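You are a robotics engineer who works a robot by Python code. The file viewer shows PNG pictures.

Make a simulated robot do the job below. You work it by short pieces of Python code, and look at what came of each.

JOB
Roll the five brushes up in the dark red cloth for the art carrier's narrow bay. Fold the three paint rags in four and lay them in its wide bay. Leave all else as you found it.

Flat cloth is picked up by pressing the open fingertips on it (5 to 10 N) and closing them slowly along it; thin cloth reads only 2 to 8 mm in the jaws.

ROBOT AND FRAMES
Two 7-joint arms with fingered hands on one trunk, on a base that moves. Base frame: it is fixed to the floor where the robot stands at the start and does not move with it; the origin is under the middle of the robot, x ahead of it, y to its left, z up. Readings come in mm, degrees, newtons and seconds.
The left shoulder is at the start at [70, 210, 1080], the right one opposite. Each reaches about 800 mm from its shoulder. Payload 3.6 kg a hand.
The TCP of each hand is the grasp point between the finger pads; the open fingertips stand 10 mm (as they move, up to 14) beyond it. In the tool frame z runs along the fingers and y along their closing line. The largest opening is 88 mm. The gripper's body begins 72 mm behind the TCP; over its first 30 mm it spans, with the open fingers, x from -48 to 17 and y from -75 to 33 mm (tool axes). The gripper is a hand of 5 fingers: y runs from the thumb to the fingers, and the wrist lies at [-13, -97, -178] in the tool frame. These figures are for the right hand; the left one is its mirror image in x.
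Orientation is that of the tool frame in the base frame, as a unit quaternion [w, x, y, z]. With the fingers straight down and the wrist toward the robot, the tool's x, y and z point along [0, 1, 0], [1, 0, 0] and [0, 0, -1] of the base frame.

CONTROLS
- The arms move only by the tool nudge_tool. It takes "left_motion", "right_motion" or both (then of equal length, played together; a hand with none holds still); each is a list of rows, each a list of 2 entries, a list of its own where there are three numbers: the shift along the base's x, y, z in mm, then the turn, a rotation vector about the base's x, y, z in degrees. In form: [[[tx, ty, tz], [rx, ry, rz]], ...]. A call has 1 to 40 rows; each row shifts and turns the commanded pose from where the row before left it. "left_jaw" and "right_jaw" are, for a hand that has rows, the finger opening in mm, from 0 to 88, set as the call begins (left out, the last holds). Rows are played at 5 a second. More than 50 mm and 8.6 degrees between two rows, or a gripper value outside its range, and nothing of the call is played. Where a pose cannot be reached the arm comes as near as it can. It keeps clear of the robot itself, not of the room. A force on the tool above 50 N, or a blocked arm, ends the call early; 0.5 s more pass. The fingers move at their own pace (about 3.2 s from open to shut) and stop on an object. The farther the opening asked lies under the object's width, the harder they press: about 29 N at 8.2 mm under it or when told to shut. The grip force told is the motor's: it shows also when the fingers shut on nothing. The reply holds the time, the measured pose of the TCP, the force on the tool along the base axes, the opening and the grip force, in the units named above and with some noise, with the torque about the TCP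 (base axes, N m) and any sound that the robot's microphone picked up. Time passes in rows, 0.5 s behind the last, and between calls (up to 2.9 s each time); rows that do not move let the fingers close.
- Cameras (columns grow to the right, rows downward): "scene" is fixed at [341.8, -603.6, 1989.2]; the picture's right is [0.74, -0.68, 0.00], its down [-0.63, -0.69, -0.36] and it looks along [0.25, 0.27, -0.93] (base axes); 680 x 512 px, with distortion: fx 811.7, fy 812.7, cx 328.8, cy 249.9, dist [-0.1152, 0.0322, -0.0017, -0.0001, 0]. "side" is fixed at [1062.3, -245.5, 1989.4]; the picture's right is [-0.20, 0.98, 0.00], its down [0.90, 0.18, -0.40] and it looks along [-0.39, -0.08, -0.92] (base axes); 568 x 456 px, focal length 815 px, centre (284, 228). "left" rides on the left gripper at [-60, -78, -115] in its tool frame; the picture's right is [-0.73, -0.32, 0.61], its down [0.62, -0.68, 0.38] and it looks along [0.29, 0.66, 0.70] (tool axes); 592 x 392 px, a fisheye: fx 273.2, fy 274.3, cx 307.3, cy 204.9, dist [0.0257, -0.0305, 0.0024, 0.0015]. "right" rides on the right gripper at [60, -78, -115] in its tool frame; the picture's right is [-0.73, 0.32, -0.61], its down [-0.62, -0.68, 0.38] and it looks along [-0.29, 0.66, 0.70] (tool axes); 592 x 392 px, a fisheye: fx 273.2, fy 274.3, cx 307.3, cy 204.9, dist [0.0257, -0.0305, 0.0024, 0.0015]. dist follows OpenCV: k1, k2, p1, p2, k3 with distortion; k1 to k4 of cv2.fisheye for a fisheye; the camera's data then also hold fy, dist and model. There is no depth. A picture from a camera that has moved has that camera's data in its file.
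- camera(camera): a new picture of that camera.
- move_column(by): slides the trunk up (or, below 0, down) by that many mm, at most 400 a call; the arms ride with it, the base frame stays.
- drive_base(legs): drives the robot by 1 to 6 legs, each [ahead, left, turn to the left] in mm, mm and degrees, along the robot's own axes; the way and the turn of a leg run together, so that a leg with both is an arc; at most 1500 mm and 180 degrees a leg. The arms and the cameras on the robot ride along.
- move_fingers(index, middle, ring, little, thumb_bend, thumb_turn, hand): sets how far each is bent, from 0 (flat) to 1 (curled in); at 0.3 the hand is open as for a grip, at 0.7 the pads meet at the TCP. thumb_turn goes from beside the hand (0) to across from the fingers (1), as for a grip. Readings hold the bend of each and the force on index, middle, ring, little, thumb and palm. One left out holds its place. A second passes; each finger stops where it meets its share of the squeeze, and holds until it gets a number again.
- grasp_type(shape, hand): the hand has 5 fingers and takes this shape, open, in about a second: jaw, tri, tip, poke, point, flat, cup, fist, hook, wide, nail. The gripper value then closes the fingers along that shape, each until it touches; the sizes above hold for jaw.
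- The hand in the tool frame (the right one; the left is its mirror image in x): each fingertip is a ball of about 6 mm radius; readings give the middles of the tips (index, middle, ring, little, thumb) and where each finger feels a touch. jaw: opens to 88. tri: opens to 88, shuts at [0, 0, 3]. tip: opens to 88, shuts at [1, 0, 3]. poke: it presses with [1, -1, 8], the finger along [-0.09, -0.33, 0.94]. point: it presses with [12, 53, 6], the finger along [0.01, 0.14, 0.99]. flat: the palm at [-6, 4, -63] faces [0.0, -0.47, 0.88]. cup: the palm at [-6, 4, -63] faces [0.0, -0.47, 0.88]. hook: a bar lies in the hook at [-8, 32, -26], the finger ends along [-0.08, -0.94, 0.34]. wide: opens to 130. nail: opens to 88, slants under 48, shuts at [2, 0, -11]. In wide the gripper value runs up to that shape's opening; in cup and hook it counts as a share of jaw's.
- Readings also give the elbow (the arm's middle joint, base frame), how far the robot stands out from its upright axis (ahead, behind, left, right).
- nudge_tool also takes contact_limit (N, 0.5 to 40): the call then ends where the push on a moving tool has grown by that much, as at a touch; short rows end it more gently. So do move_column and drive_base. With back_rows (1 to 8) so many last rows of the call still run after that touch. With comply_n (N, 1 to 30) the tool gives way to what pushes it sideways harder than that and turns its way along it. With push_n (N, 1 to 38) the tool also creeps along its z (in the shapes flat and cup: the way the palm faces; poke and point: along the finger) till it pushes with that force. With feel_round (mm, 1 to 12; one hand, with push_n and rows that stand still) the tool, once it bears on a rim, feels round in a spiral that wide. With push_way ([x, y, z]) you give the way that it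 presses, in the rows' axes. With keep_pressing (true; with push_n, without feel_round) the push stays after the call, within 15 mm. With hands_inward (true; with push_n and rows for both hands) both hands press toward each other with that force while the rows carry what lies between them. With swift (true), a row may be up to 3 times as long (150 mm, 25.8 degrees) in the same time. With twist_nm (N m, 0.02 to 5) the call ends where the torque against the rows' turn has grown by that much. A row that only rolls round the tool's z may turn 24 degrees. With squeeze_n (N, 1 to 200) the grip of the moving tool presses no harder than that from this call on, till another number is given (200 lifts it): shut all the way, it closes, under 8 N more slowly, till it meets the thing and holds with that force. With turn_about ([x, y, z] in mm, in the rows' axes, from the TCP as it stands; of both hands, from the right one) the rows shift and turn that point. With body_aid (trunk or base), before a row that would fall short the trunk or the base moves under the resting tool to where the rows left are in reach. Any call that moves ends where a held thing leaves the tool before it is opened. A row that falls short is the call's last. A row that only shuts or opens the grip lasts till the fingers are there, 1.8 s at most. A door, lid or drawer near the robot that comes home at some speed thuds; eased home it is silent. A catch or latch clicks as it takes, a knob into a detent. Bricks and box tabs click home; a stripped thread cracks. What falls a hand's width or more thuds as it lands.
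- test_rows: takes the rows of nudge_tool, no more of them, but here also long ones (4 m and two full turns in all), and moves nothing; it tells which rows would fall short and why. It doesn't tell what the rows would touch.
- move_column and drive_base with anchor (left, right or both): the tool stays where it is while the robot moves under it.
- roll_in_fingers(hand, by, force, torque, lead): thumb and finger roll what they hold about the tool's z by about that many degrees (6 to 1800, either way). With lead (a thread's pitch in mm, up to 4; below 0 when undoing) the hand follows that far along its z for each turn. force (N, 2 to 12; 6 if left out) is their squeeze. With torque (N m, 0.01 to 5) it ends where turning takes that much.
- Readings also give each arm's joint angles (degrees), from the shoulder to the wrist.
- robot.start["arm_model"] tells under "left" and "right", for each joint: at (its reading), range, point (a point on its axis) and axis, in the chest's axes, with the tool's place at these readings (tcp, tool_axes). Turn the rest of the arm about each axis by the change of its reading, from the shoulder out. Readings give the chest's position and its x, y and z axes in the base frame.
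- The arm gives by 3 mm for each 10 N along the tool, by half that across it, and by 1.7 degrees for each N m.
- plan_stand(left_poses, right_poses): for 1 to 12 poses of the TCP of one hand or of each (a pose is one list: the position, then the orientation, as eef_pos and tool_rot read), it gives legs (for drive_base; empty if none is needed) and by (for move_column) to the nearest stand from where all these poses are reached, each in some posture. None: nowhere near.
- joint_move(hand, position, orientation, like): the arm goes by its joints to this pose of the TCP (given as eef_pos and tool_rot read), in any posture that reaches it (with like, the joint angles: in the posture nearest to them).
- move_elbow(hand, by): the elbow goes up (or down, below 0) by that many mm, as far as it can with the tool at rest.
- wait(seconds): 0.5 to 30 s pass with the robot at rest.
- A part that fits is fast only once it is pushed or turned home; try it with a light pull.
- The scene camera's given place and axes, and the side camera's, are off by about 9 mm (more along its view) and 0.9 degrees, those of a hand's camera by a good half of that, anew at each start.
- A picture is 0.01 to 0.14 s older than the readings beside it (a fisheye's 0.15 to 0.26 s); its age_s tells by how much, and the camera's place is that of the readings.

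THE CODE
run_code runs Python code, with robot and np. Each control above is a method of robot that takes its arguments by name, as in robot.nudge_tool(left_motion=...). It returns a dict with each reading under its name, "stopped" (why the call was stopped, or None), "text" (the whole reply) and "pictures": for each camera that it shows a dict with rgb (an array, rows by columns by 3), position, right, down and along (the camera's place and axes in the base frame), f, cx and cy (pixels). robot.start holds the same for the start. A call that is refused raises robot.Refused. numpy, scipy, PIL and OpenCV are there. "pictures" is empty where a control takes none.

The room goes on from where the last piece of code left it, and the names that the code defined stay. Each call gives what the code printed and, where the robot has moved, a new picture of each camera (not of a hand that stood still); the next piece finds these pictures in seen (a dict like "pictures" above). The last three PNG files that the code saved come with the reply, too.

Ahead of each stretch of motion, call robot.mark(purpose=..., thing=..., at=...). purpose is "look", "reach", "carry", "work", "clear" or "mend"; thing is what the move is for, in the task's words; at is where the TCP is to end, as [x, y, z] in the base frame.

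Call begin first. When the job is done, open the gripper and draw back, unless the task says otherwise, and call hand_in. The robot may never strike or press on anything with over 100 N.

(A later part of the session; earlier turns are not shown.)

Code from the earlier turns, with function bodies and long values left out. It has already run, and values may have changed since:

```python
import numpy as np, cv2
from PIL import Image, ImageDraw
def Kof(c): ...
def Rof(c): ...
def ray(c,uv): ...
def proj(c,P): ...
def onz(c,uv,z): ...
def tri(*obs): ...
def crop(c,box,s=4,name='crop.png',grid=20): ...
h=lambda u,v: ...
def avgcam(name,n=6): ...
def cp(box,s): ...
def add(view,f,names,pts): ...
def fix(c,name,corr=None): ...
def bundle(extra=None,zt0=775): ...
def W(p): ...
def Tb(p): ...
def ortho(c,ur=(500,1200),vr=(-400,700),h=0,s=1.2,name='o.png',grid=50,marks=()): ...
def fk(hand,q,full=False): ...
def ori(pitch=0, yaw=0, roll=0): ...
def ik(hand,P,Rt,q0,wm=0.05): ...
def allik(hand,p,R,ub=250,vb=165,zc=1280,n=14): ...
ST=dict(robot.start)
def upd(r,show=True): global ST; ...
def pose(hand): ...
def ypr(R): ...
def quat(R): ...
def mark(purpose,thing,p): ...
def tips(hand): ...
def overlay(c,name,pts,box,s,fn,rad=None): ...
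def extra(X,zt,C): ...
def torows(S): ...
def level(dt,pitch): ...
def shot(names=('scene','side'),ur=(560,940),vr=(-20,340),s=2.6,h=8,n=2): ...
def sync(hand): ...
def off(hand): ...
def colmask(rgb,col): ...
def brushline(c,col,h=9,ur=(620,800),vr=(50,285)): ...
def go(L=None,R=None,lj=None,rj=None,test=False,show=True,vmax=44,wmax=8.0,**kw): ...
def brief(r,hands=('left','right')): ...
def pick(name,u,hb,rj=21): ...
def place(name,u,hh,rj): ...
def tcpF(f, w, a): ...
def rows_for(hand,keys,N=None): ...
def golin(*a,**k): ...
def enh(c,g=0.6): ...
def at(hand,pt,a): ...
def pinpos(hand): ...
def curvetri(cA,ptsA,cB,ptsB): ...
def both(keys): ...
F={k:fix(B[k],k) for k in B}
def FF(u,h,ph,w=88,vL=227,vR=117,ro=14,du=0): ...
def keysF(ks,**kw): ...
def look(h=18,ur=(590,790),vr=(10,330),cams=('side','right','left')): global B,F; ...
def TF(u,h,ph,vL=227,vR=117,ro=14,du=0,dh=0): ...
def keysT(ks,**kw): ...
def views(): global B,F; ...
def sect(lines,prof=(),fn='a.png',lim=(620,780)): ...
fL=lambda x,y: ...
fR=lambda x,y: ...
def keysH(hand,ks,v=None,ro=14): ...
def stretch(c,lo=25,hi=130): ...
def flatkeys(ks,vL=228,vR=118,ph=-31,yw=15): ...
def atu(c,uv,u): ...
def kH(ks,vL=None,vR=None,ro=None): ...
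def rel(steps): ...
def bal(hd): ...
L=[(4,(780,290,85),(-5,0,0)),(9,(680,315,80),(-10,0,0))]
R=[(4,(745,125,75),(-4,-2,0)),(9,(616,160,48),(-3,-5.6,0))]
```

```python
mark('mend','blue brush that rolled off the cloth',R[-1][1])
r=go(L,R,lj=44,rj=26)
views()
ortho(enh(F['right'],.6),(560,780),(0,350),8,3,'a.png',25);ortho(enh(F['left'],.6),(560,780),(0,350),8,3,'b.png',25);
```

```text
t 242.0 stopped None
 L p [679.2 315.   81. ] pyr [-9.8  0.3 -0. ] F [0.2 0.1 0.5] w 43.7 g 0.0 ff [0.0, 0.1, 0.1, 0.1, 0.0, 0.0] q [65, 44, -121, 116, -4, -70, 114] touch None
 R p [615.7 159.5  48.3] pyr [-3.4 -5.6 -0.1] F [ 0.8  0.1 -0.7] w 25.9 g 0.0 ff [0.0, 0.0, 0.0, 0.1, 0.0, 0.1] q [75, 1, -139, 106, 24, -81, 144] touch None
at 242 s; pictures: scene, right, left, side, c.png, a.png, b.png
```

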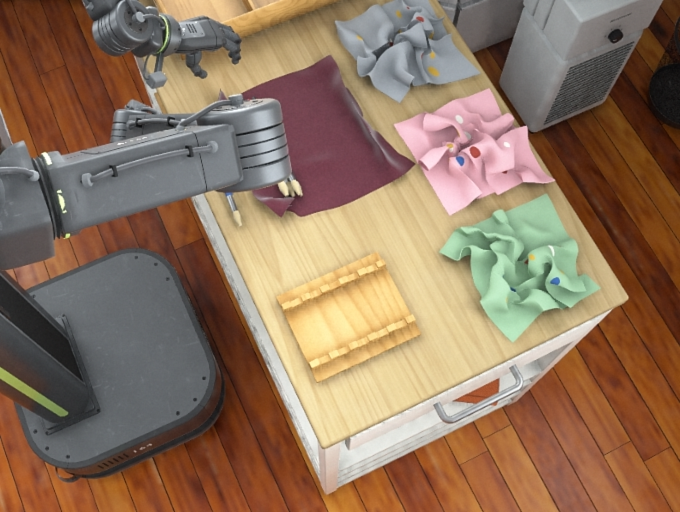

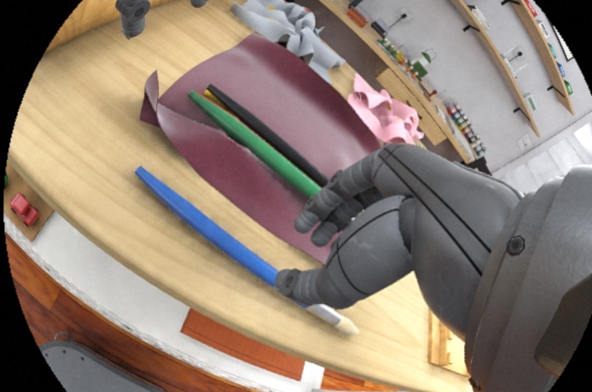

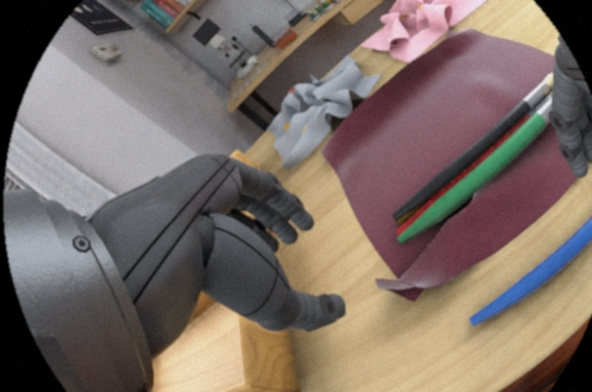

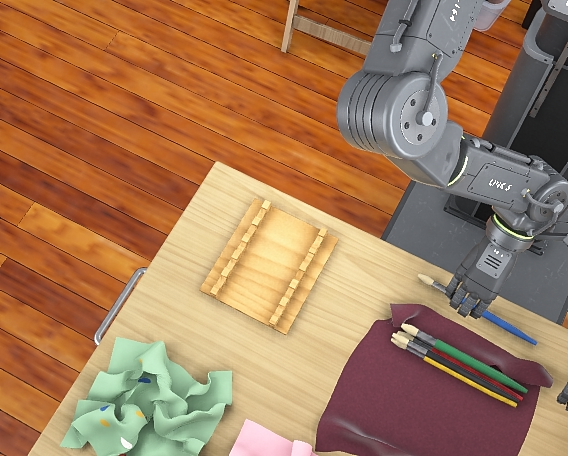

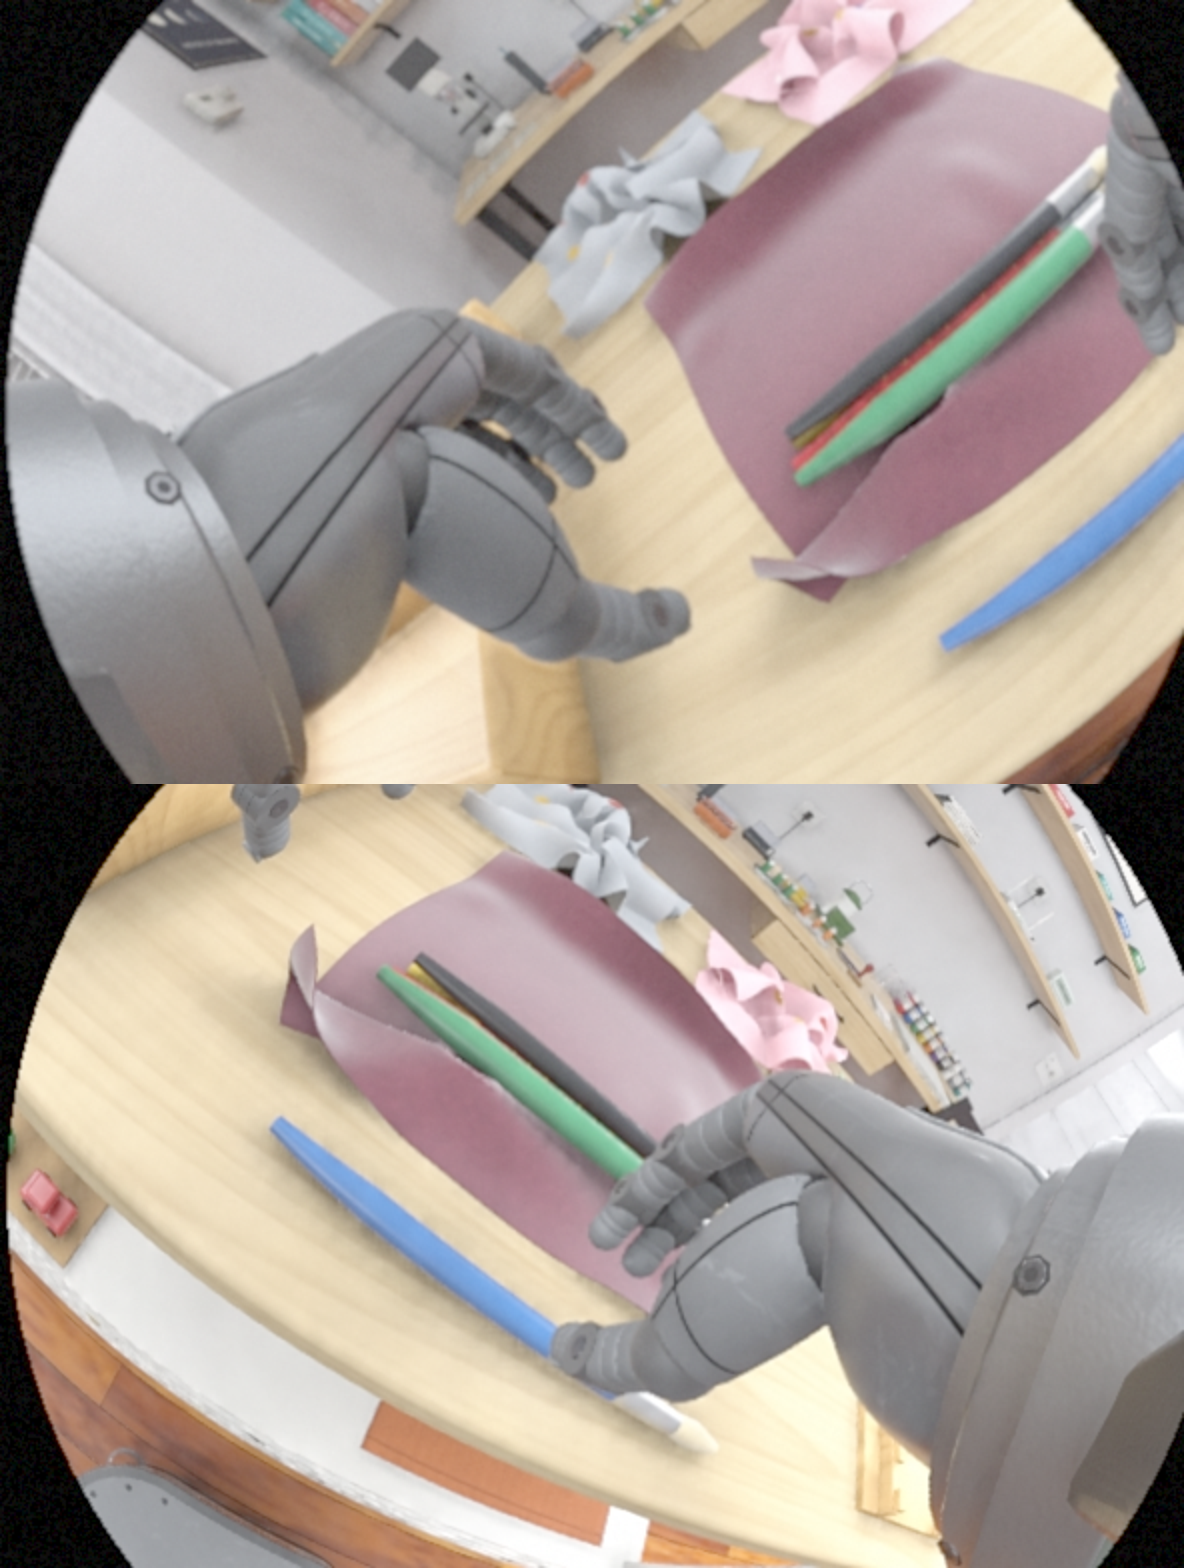

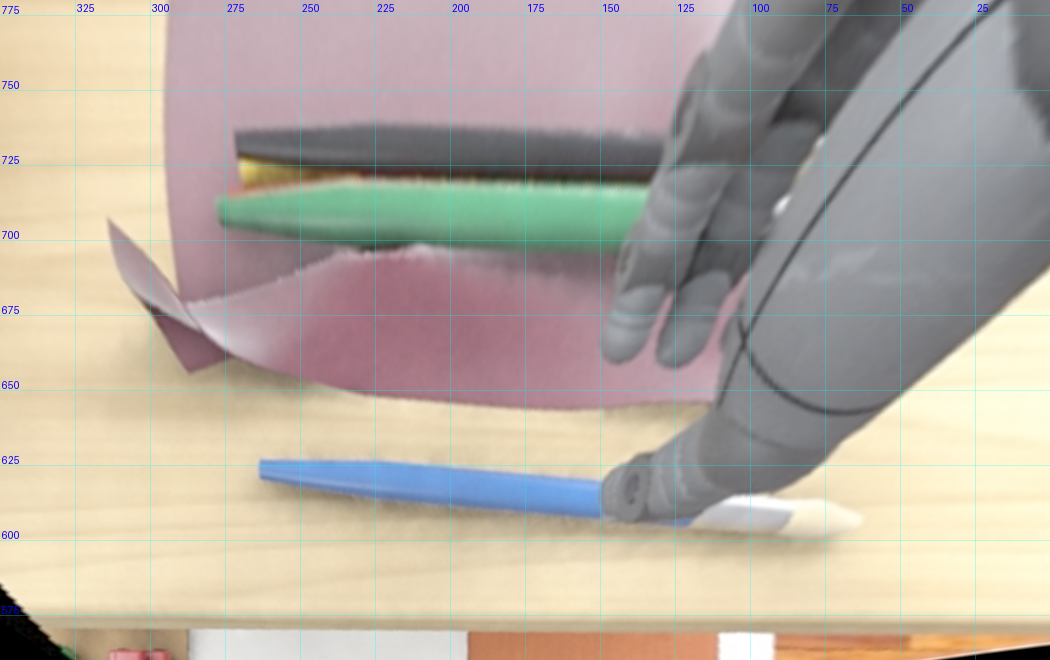

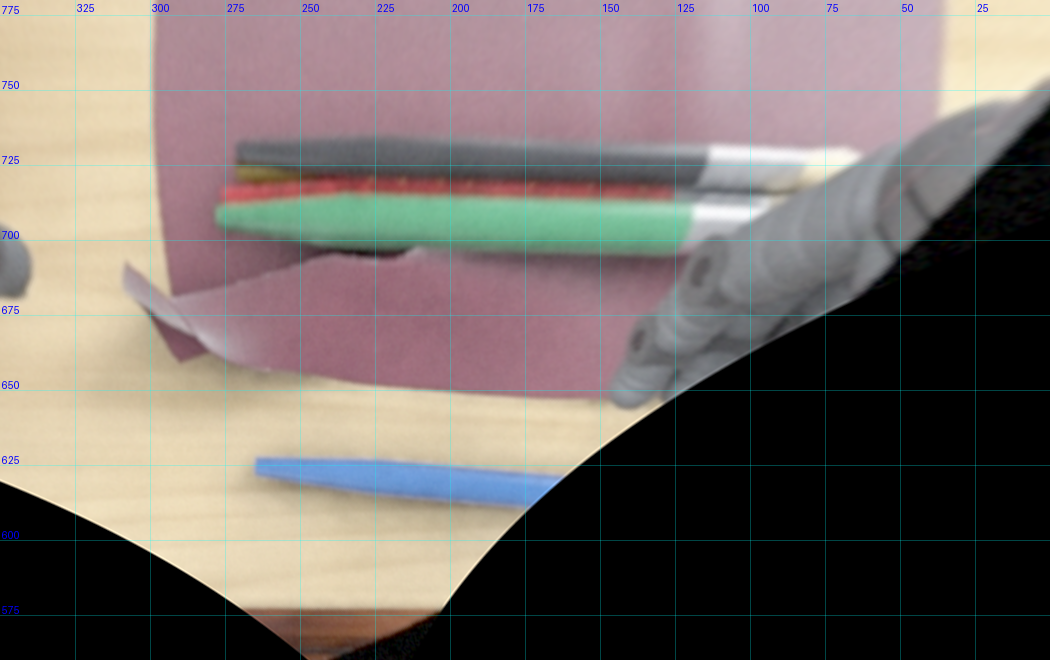

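```python
Bx={k:avgcam(k,10) for k in ('left','right','side','scene')}
im=Image.new('RGB',(1400,700))
im.paste(crop(enh(Bx['right'],.5),(125,55,225,155),7,'t.png',10),(0,0)); im.paste(crop(enh(Bx['left'],.5),(365,215,465,315),7,'t.png',10),(700,0)); im.save('a.png')
crop(enh(Bx['side'],.5),(370,285,568,420),7,'b.png',10)
crop(enh(Bx['scene'],.5),(235,165,335,235),12,'c.png',10);
```

```text
at 242 s; pictures: a.png, b.png, c.png
```

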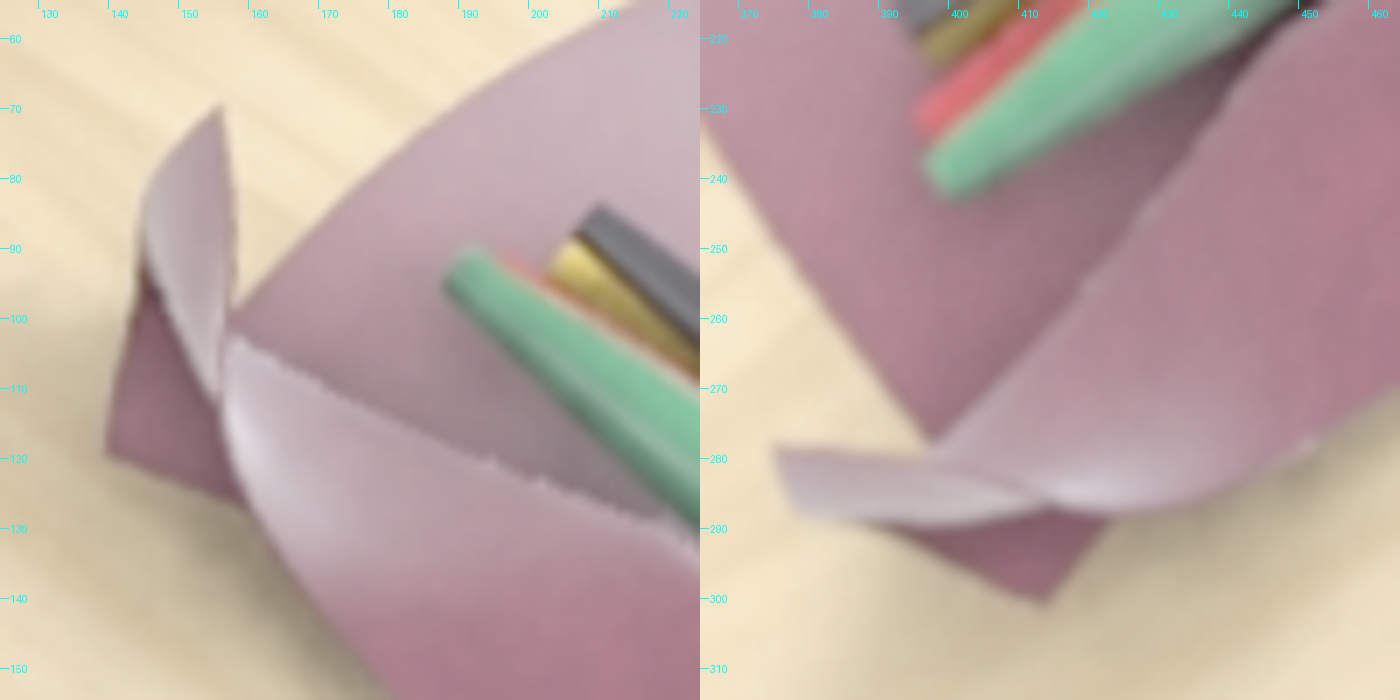

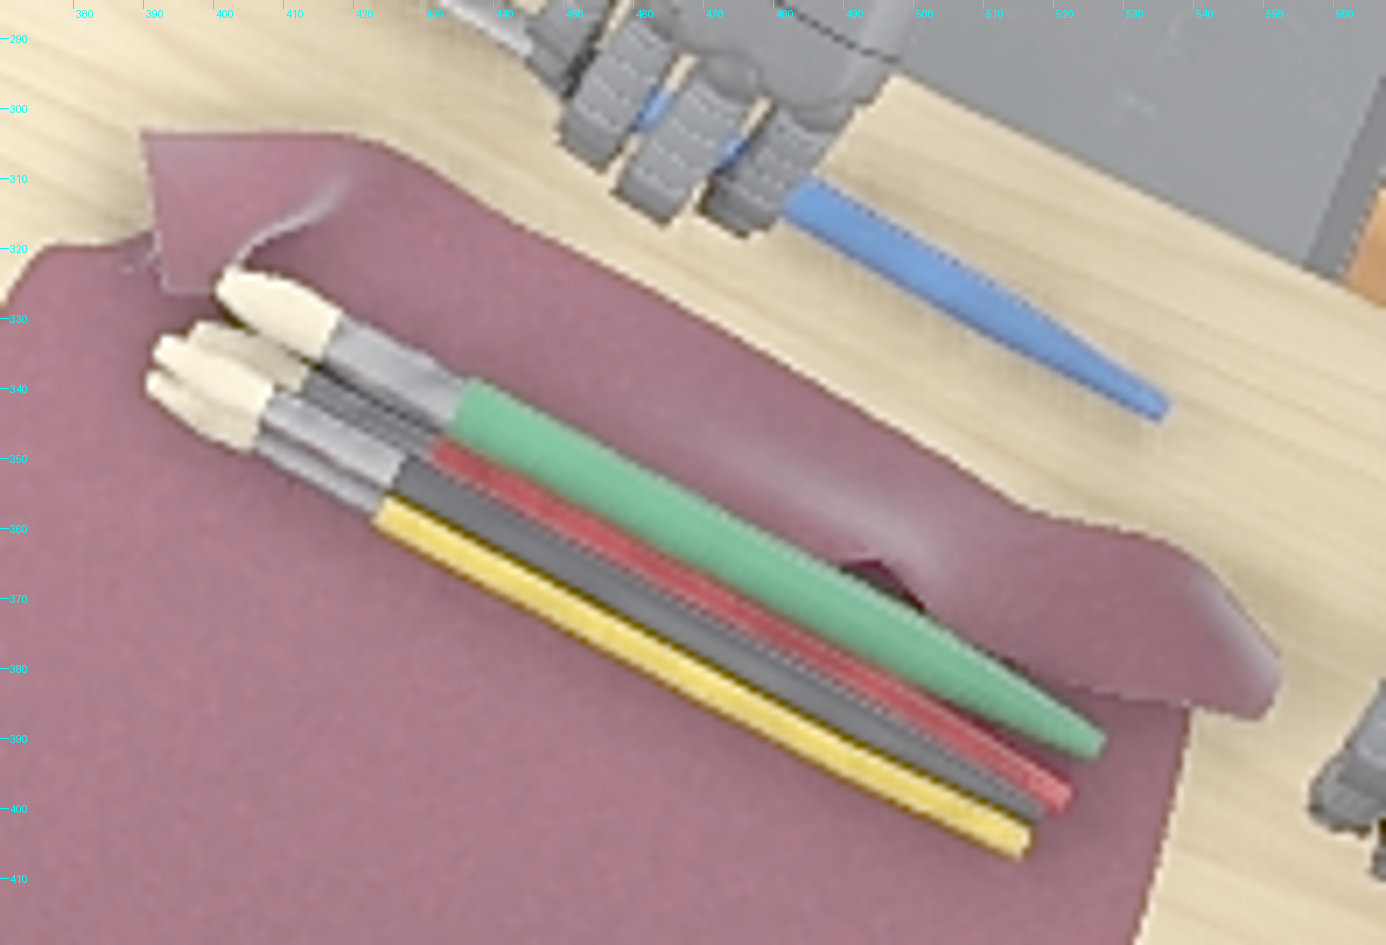

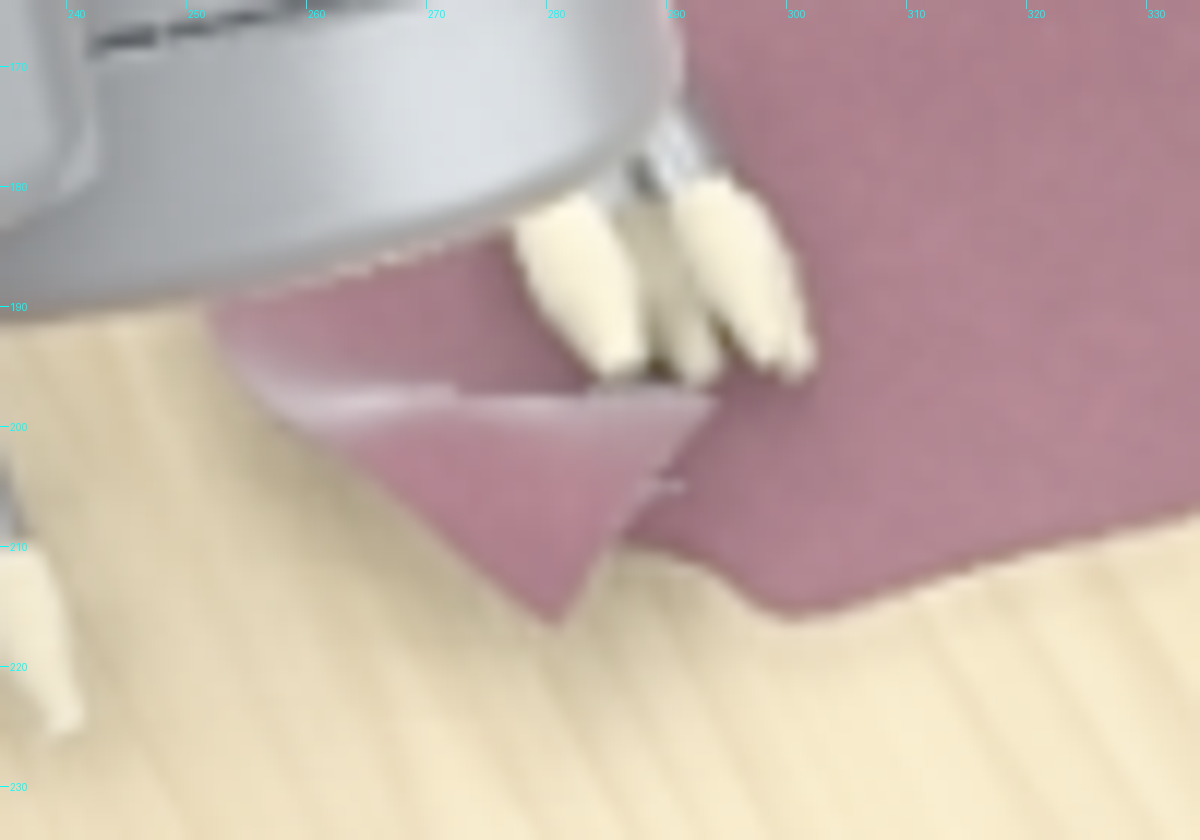

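```python
Fx={k:fix(Bx[k],k) for k in Bx}
def T3(name,**o):
    p,e=tri(*[(Fx[k],[uv]) for k,uv in o.items()]); q=Tb(p)+np.array([-2.7,0,2]); print(name,q.round(1),e); return q
T3('A',right=(156.3,69.5),left=(375,278),side=(549,387))
T3('B',right=(145,88),left=(378,288),side=(552,379))
T3('C',right=(139.5,120),left=(414,301))
T3('D',right=(157.5,104),left=(405,281),side=(540,385))
T3('E',scene=(294,197.5),side=(393,326))
T3('G',scene=(281,216.5),side=(390,303.5))
T3('H',scene=(253,192),side=(421,304))
T3('green tip',right=(190.5,93),left=(399,239),side=(526.5,390.7))
T3('black tip',right=(209,86),left=(394.5,217),side=(518,400))
T3('yellow tip',right=(205,92),left=(398,221),side=(516,404.5))
T3('green bristle',scene=(286.5,195),side=(401,325))
T3('black bristle',scene=(299,194.5),side=(392,334))
T3('blue tip',right=(138,170),left=(472,322),side=(536,342.5))
T3('blue bristle',right=(359,333),side=(417,276),scene=(239.5,225))
```

```text
A [681.6 302.5  27.8] [1.8, 2.1, 1.1]
B [669.7 301.7  24.3] [3.9, 3.9, 1.3]
C [661.6 292.   -1.5] [0.6, 0.6]
D [677.9 290.9   4.9] [2.2, 1.8, 2.4]
E [701.8  66.6  20.8] [0.2, 0.2]
G [669.9  47.9  14.4] [0.2, 0.2]
H [649.4  94.2  30.1] [6.7, 6.7]
green tip [699.5 275.7  17.5] [1.6, 0.9, 1.1]
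black tip [718.  269.5  19.2] [1.2, 0.3, 1.1]
yellow tip [721.9 270.6   8.3] [1.1, 0.5, 1.5]
green bristle [693.5  76.8  18. ] [0.4, 0.4]
black bristle [712.1  70.3  16. ] [0.2, 0.2]
blue tip [622.  264.2   7.8] [1.2, 0.3, 0.9]
blue bristle [605.1  64.6   9.4] [3.1, 3.5, 0.9]
at 242 s; pictures: none, as the robot has not moved
```

```python
R=[(3,(613,160,22),(-1,-5,0)),(5,(612.5,160,12.8),(0,-5,0))]
r=go(R=R,test=True)
if 'every row' in r['text']:
    mark('mend','blue brush that rolled off the cloth',R[-1][1])
    r=go(R=R,contact_limit=4)
    print(tips('right').round(1))
```

```text
5 every row is in reach
right fingertips at the last pose, as now bent (base frame): [[651.0, -33.0, 806.0], [646.0, -46.0, 806.0], [642.0, -59.0, 809.0], [638.0, -71.0, 819.0], [613.0, -23.0, 807.0]]
t 244.2 stopped None
 R p [612.2 159.6  14.1] pyr [-0.3 -4.9 -0. ] F [0.4 0.2 1.6] w 25.9 g 0.1 ff [0.3, 0.0, 0.0, 0.0, 1.4, 0.0] q [66, 6, -134, 100, 19, -78, 135] touch [[8.1, 20.3, 9.8], None, None, None, [3.1, -22.6, 10.2]]
[[631.5 162.7  11.8]
 [631.  148.8  11.8]
 [630.  135.1  14.5]
 [629.8 123.7  25. ]
 [591.9 161.   11.7]]
at 244 s; pictures: scene, right, side
```

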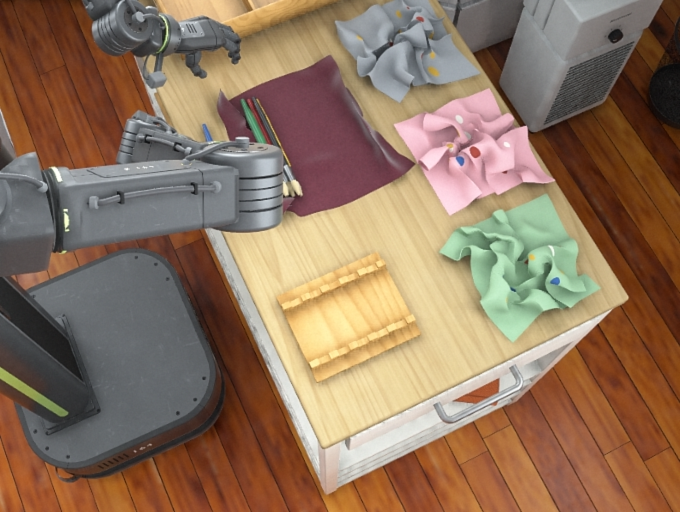

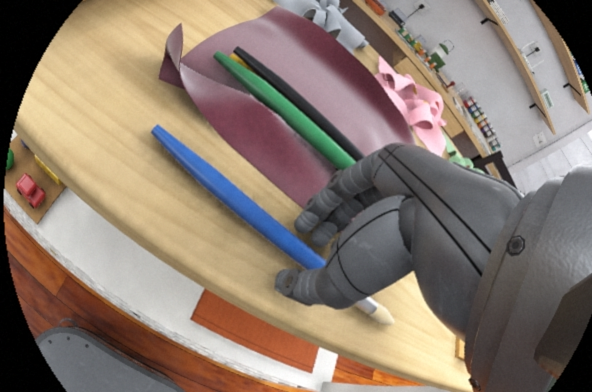

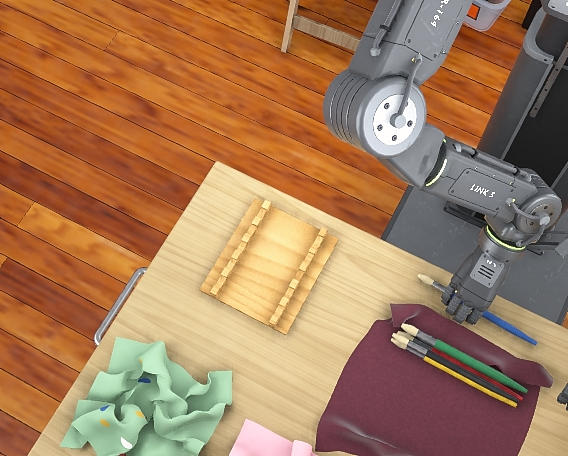

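```python
r=go(R=[(1,(612.5,160,13.6),(0,-5,0)),(6,(612.5,160,13.6),(0,-5,0))],rj=0,squeeze_n=6)
print(tips('right').round(1))
```

```text
t 246.6 stopped None
 R p [612.1 159.8  15.2] pyr [-0.3 -4.7 -0.1] F [0.6 0.4 1.5] w 5.0 g 6.2 ff [3.4, 0.8, 2.8, 0.0, 6.7, 0.0] q [66, 6, -133, 100, 19, -79, 134] touch [[5.6, 2.8, 5.0], [-9.4, 3.8, 3.6], [-24.0, 1.9, 2.2], None, [0.2, -9.1, 3.2]]
[[620.  164.   11. ]
 [619.  150.7  11.8]
 [614.8 135.2  14.3]
 [612.1 123.8  25.5]
 [598.6 161.5  11.5]]
at 247 s; pictures: scene, right, side
```

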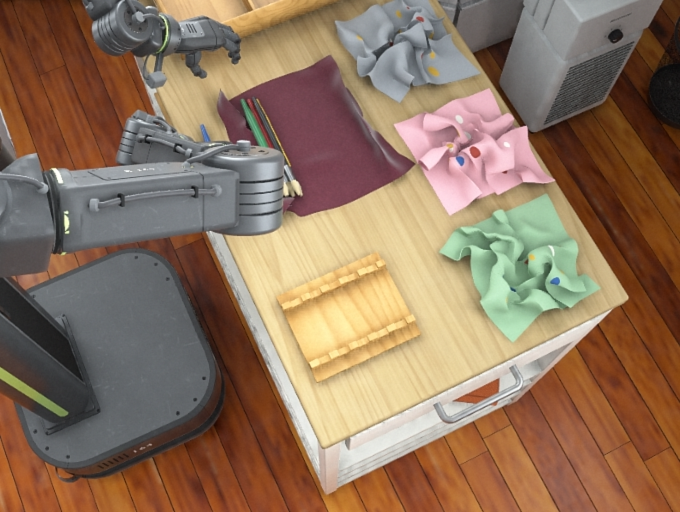

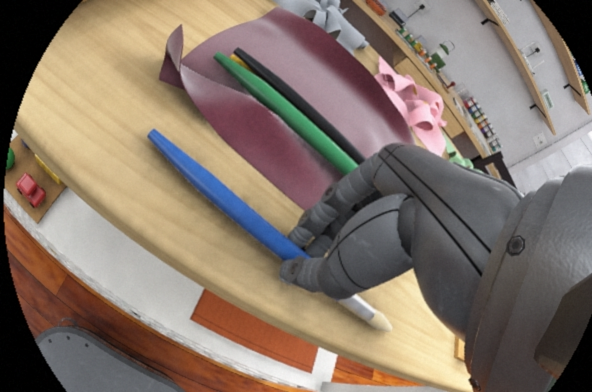

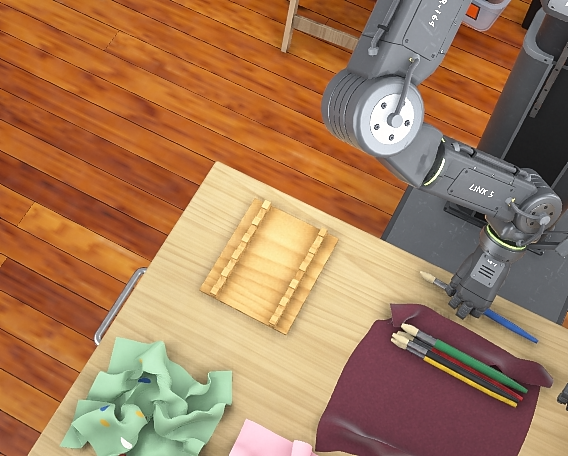

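```python
R=[(3,(616,160,36),(-3,-5,0)),(6,(680,164,50),(-3,-2.5,0)),(9,(742,168,36),(0,-0.7,0)),(12,(747.5,168,17),(0,-0.7,0))]
mark('mend','blue brush back onto the dark red cloth',R[-1][1])
r=go(R=R)
print(tips('right').round(1))
views()
```

```text
t 247.8 stopped stopped in row 5 (right hand): the held thing left the tool; the commanded pose is now the measured one
 R p [630.2 160.   42.8] pyr [-3.1 -4.1 -0.2] F [-0.2  0.4 -1.2] w 0.0 g 5.5 ff [0.0, 0.0, 0.0, 0.1, 0.0, 0.1] q [71, 6, -134, 103, 20, -80, 135] touch None
[[635.8 164.6  39.4]
 [634.2 150.   40.4]
 [630.8 136.2  43.1]
 [631.2 124.   53.3]
 [624.3 160.3  39.1]]
at 248 s; pictures: scene, right, side, a.png, b.png, c.png
```

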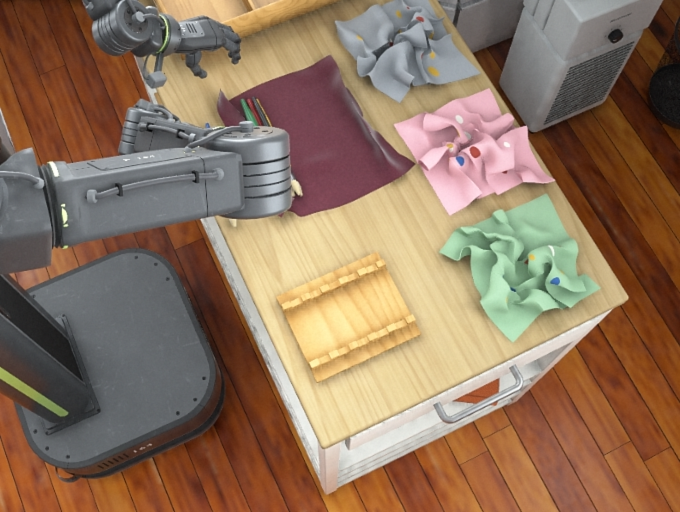

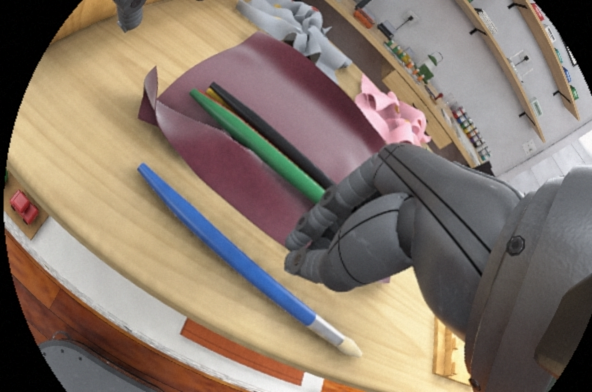

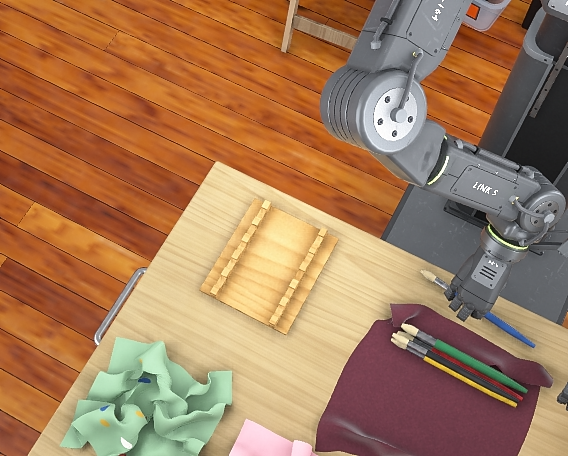

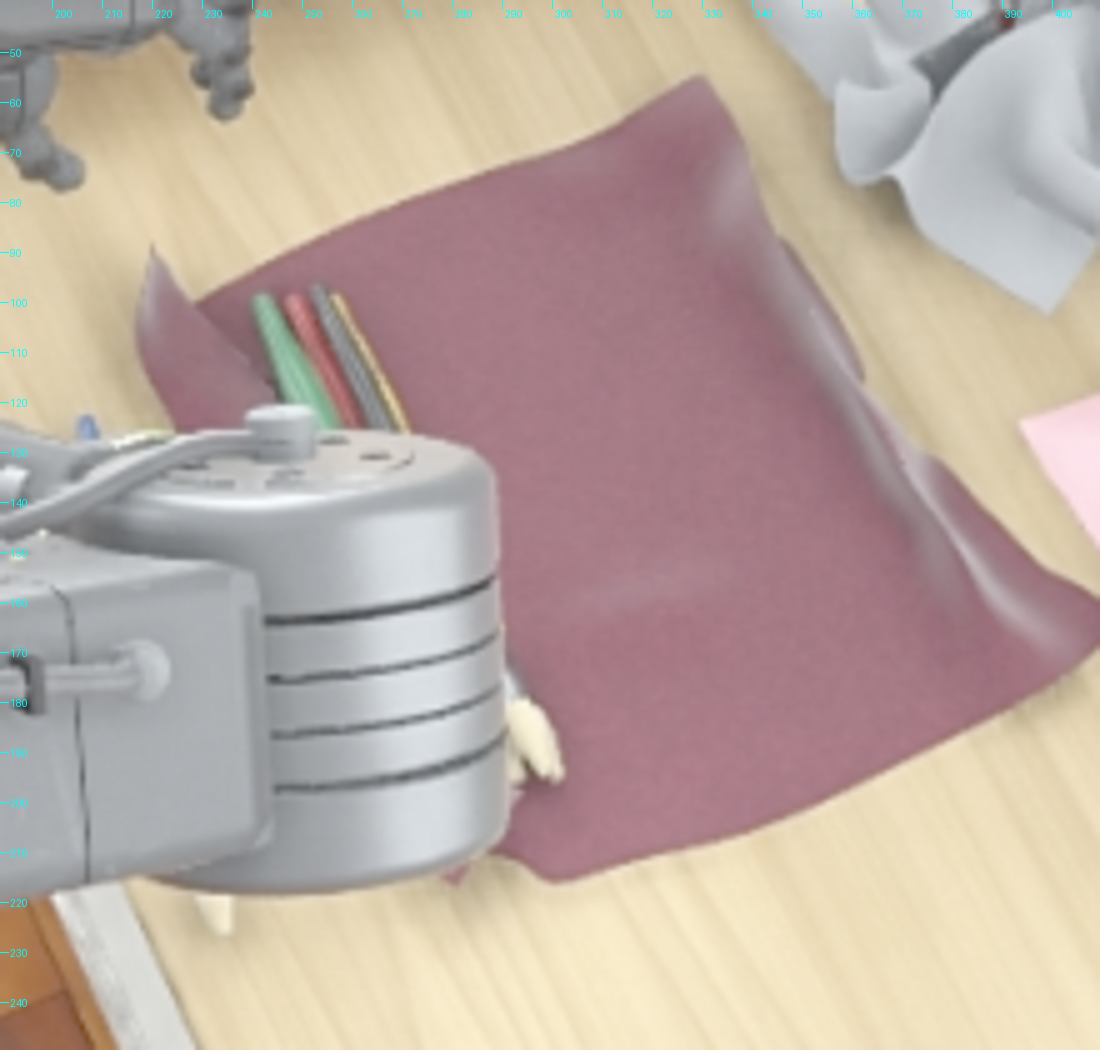

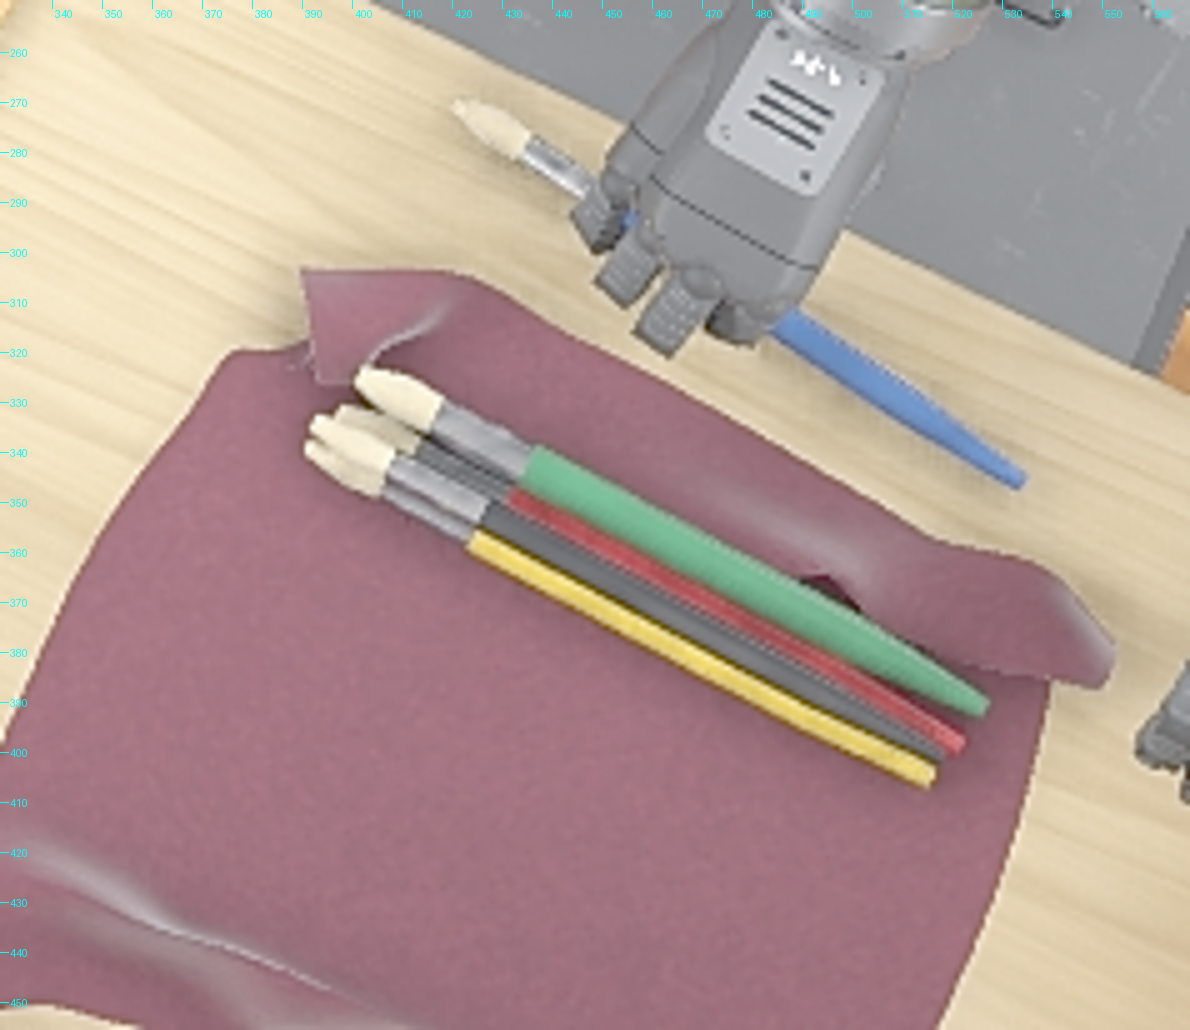

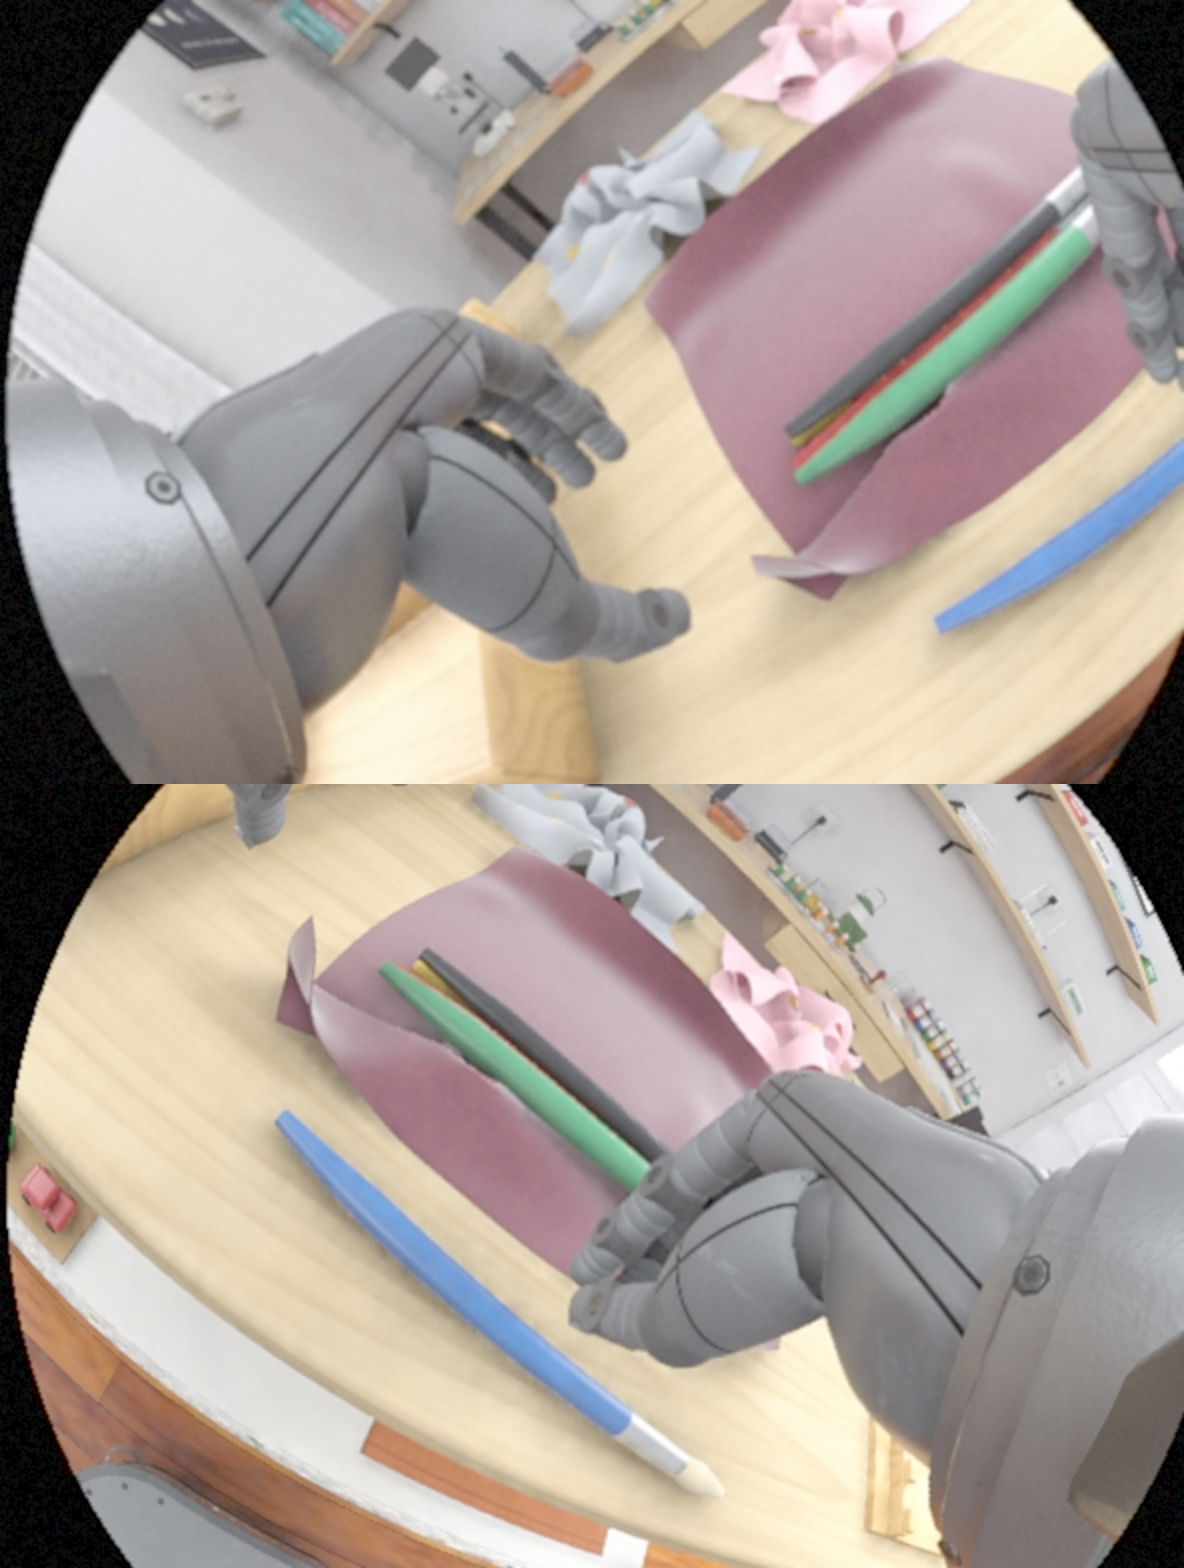

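```python
Fx=F
a_=T3('blue tip',right=(141,167),left=(470,313),side=(533.5,346))
b_=T3('blue bristle',right=(361,355),side=(420.5,270),scene=(234.5,226))
c_=T3('ferrule start',right=(312,320),side=(457,293))
print(np.degrees(np.arctan2(a_[0]-b_[0],a_[1]-b_[1])))
mark('mend','blue brush that rolled off the cloth',(610,158,20))
r=upd(robot.grasp_type(shape='nail',hand='right'))
print(ST['right_fingertips'])
```

```text
blue tip [629.2 262.3  11.3] [2.2, 2.4, 1.2]
blue bristle [597.9  66.1  13.2] [1.2, 1.1, 1.8]
ferrule start [606.7 127.7  20.2] [4.1, 4.1]
9.067182243933486
t 248.7 stopped None
 L p [679.2 315.2  81.1] pyr [-9.8  0.3 -0. ] F [0.5 0.1 0.9] w 43.7 g 0.0 ff [0.0, 0.1, 0.1, 0.1, 0.0, 0.1] q [65, 44, -121, 116, -4, -70, 114] touch None
 R p [630.  160.3  42.7] pyr [-3.1 -4.1 -0.2] F [-0.2  0.3 -1.1] w 78.0 g 0.0 ff [0.1, 0.0, 0.1, 0.2, 0.1, 0.0] q [71, 6, -134, 103, 20, -80, 135] touch None
[[1.1, 44.7, 2.6], [-7.6, -3.8, -39.1], [-21.7, -6.5, -44.1], [-30.4, -8.4, -49.8], [-0.2, -48.1, 2.2]]
at 249 s; pictures: scene, right, side
```

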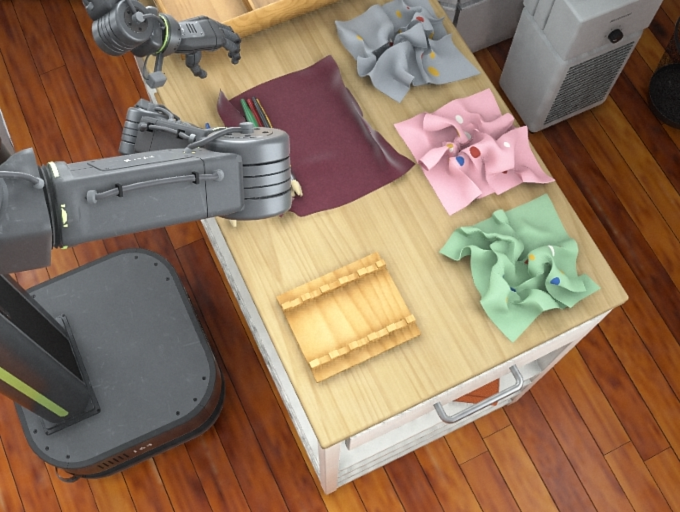

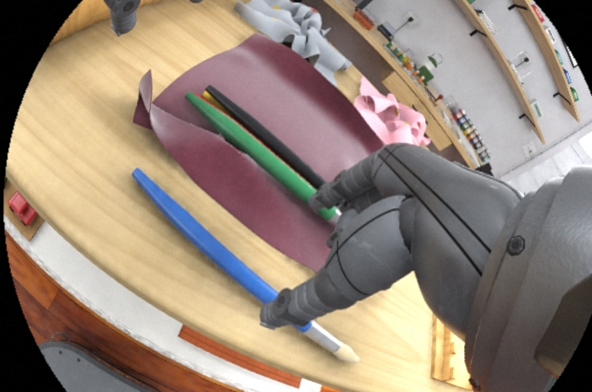

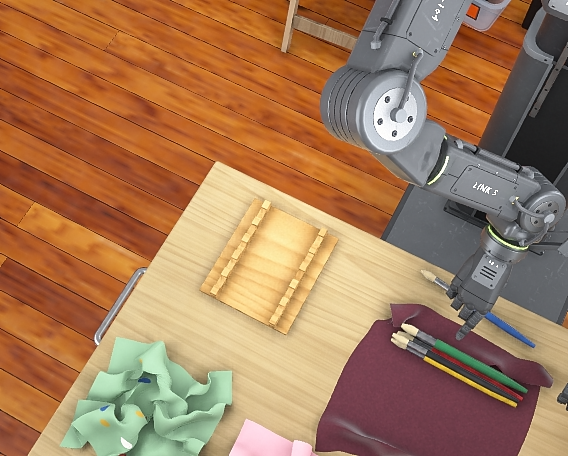

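```python
sync('right')
r=go(R=[(5,(614,159,36),(-1,-8,0)),(11,(613,158,24),(0,-9,0))],rj=23)
print(ST['right_fingertips']); print(tips('right').round(1))
c=fix(avgcam('right',3),'right'); ortho(enh(c,.6),(560,700),(40,300),9,4,'a.png',10);
```

```text
t 253.4 stopped None
 R p [613.3 158.2  24.3] pyr [-0.4 -8.9  0. ] F [0.2 0.1 0.1] w 23.5 g 0.1 ff [0.0, 0.1, 0.0, 0.0, 0.0, 0.0] q [66, 6, -132, 101, 21, -81, 137] touch None
[[1.8, 17.0, -11.2], [-7.7, -2.4, -39.3], [-20.9, -5.9, -46.8], [-30.5, -6.1, -52.1], [2.4, -17.7, -12.2]]
[[630.3 157.4  35.6]
 [609.4 151.   63.6]
 [603.9 138.5  71.1]
 [602.1 129.1  76.3]
 [596.1 163.4  36.4]]
at 253 s; pictures: scene, right, side, a.png
```

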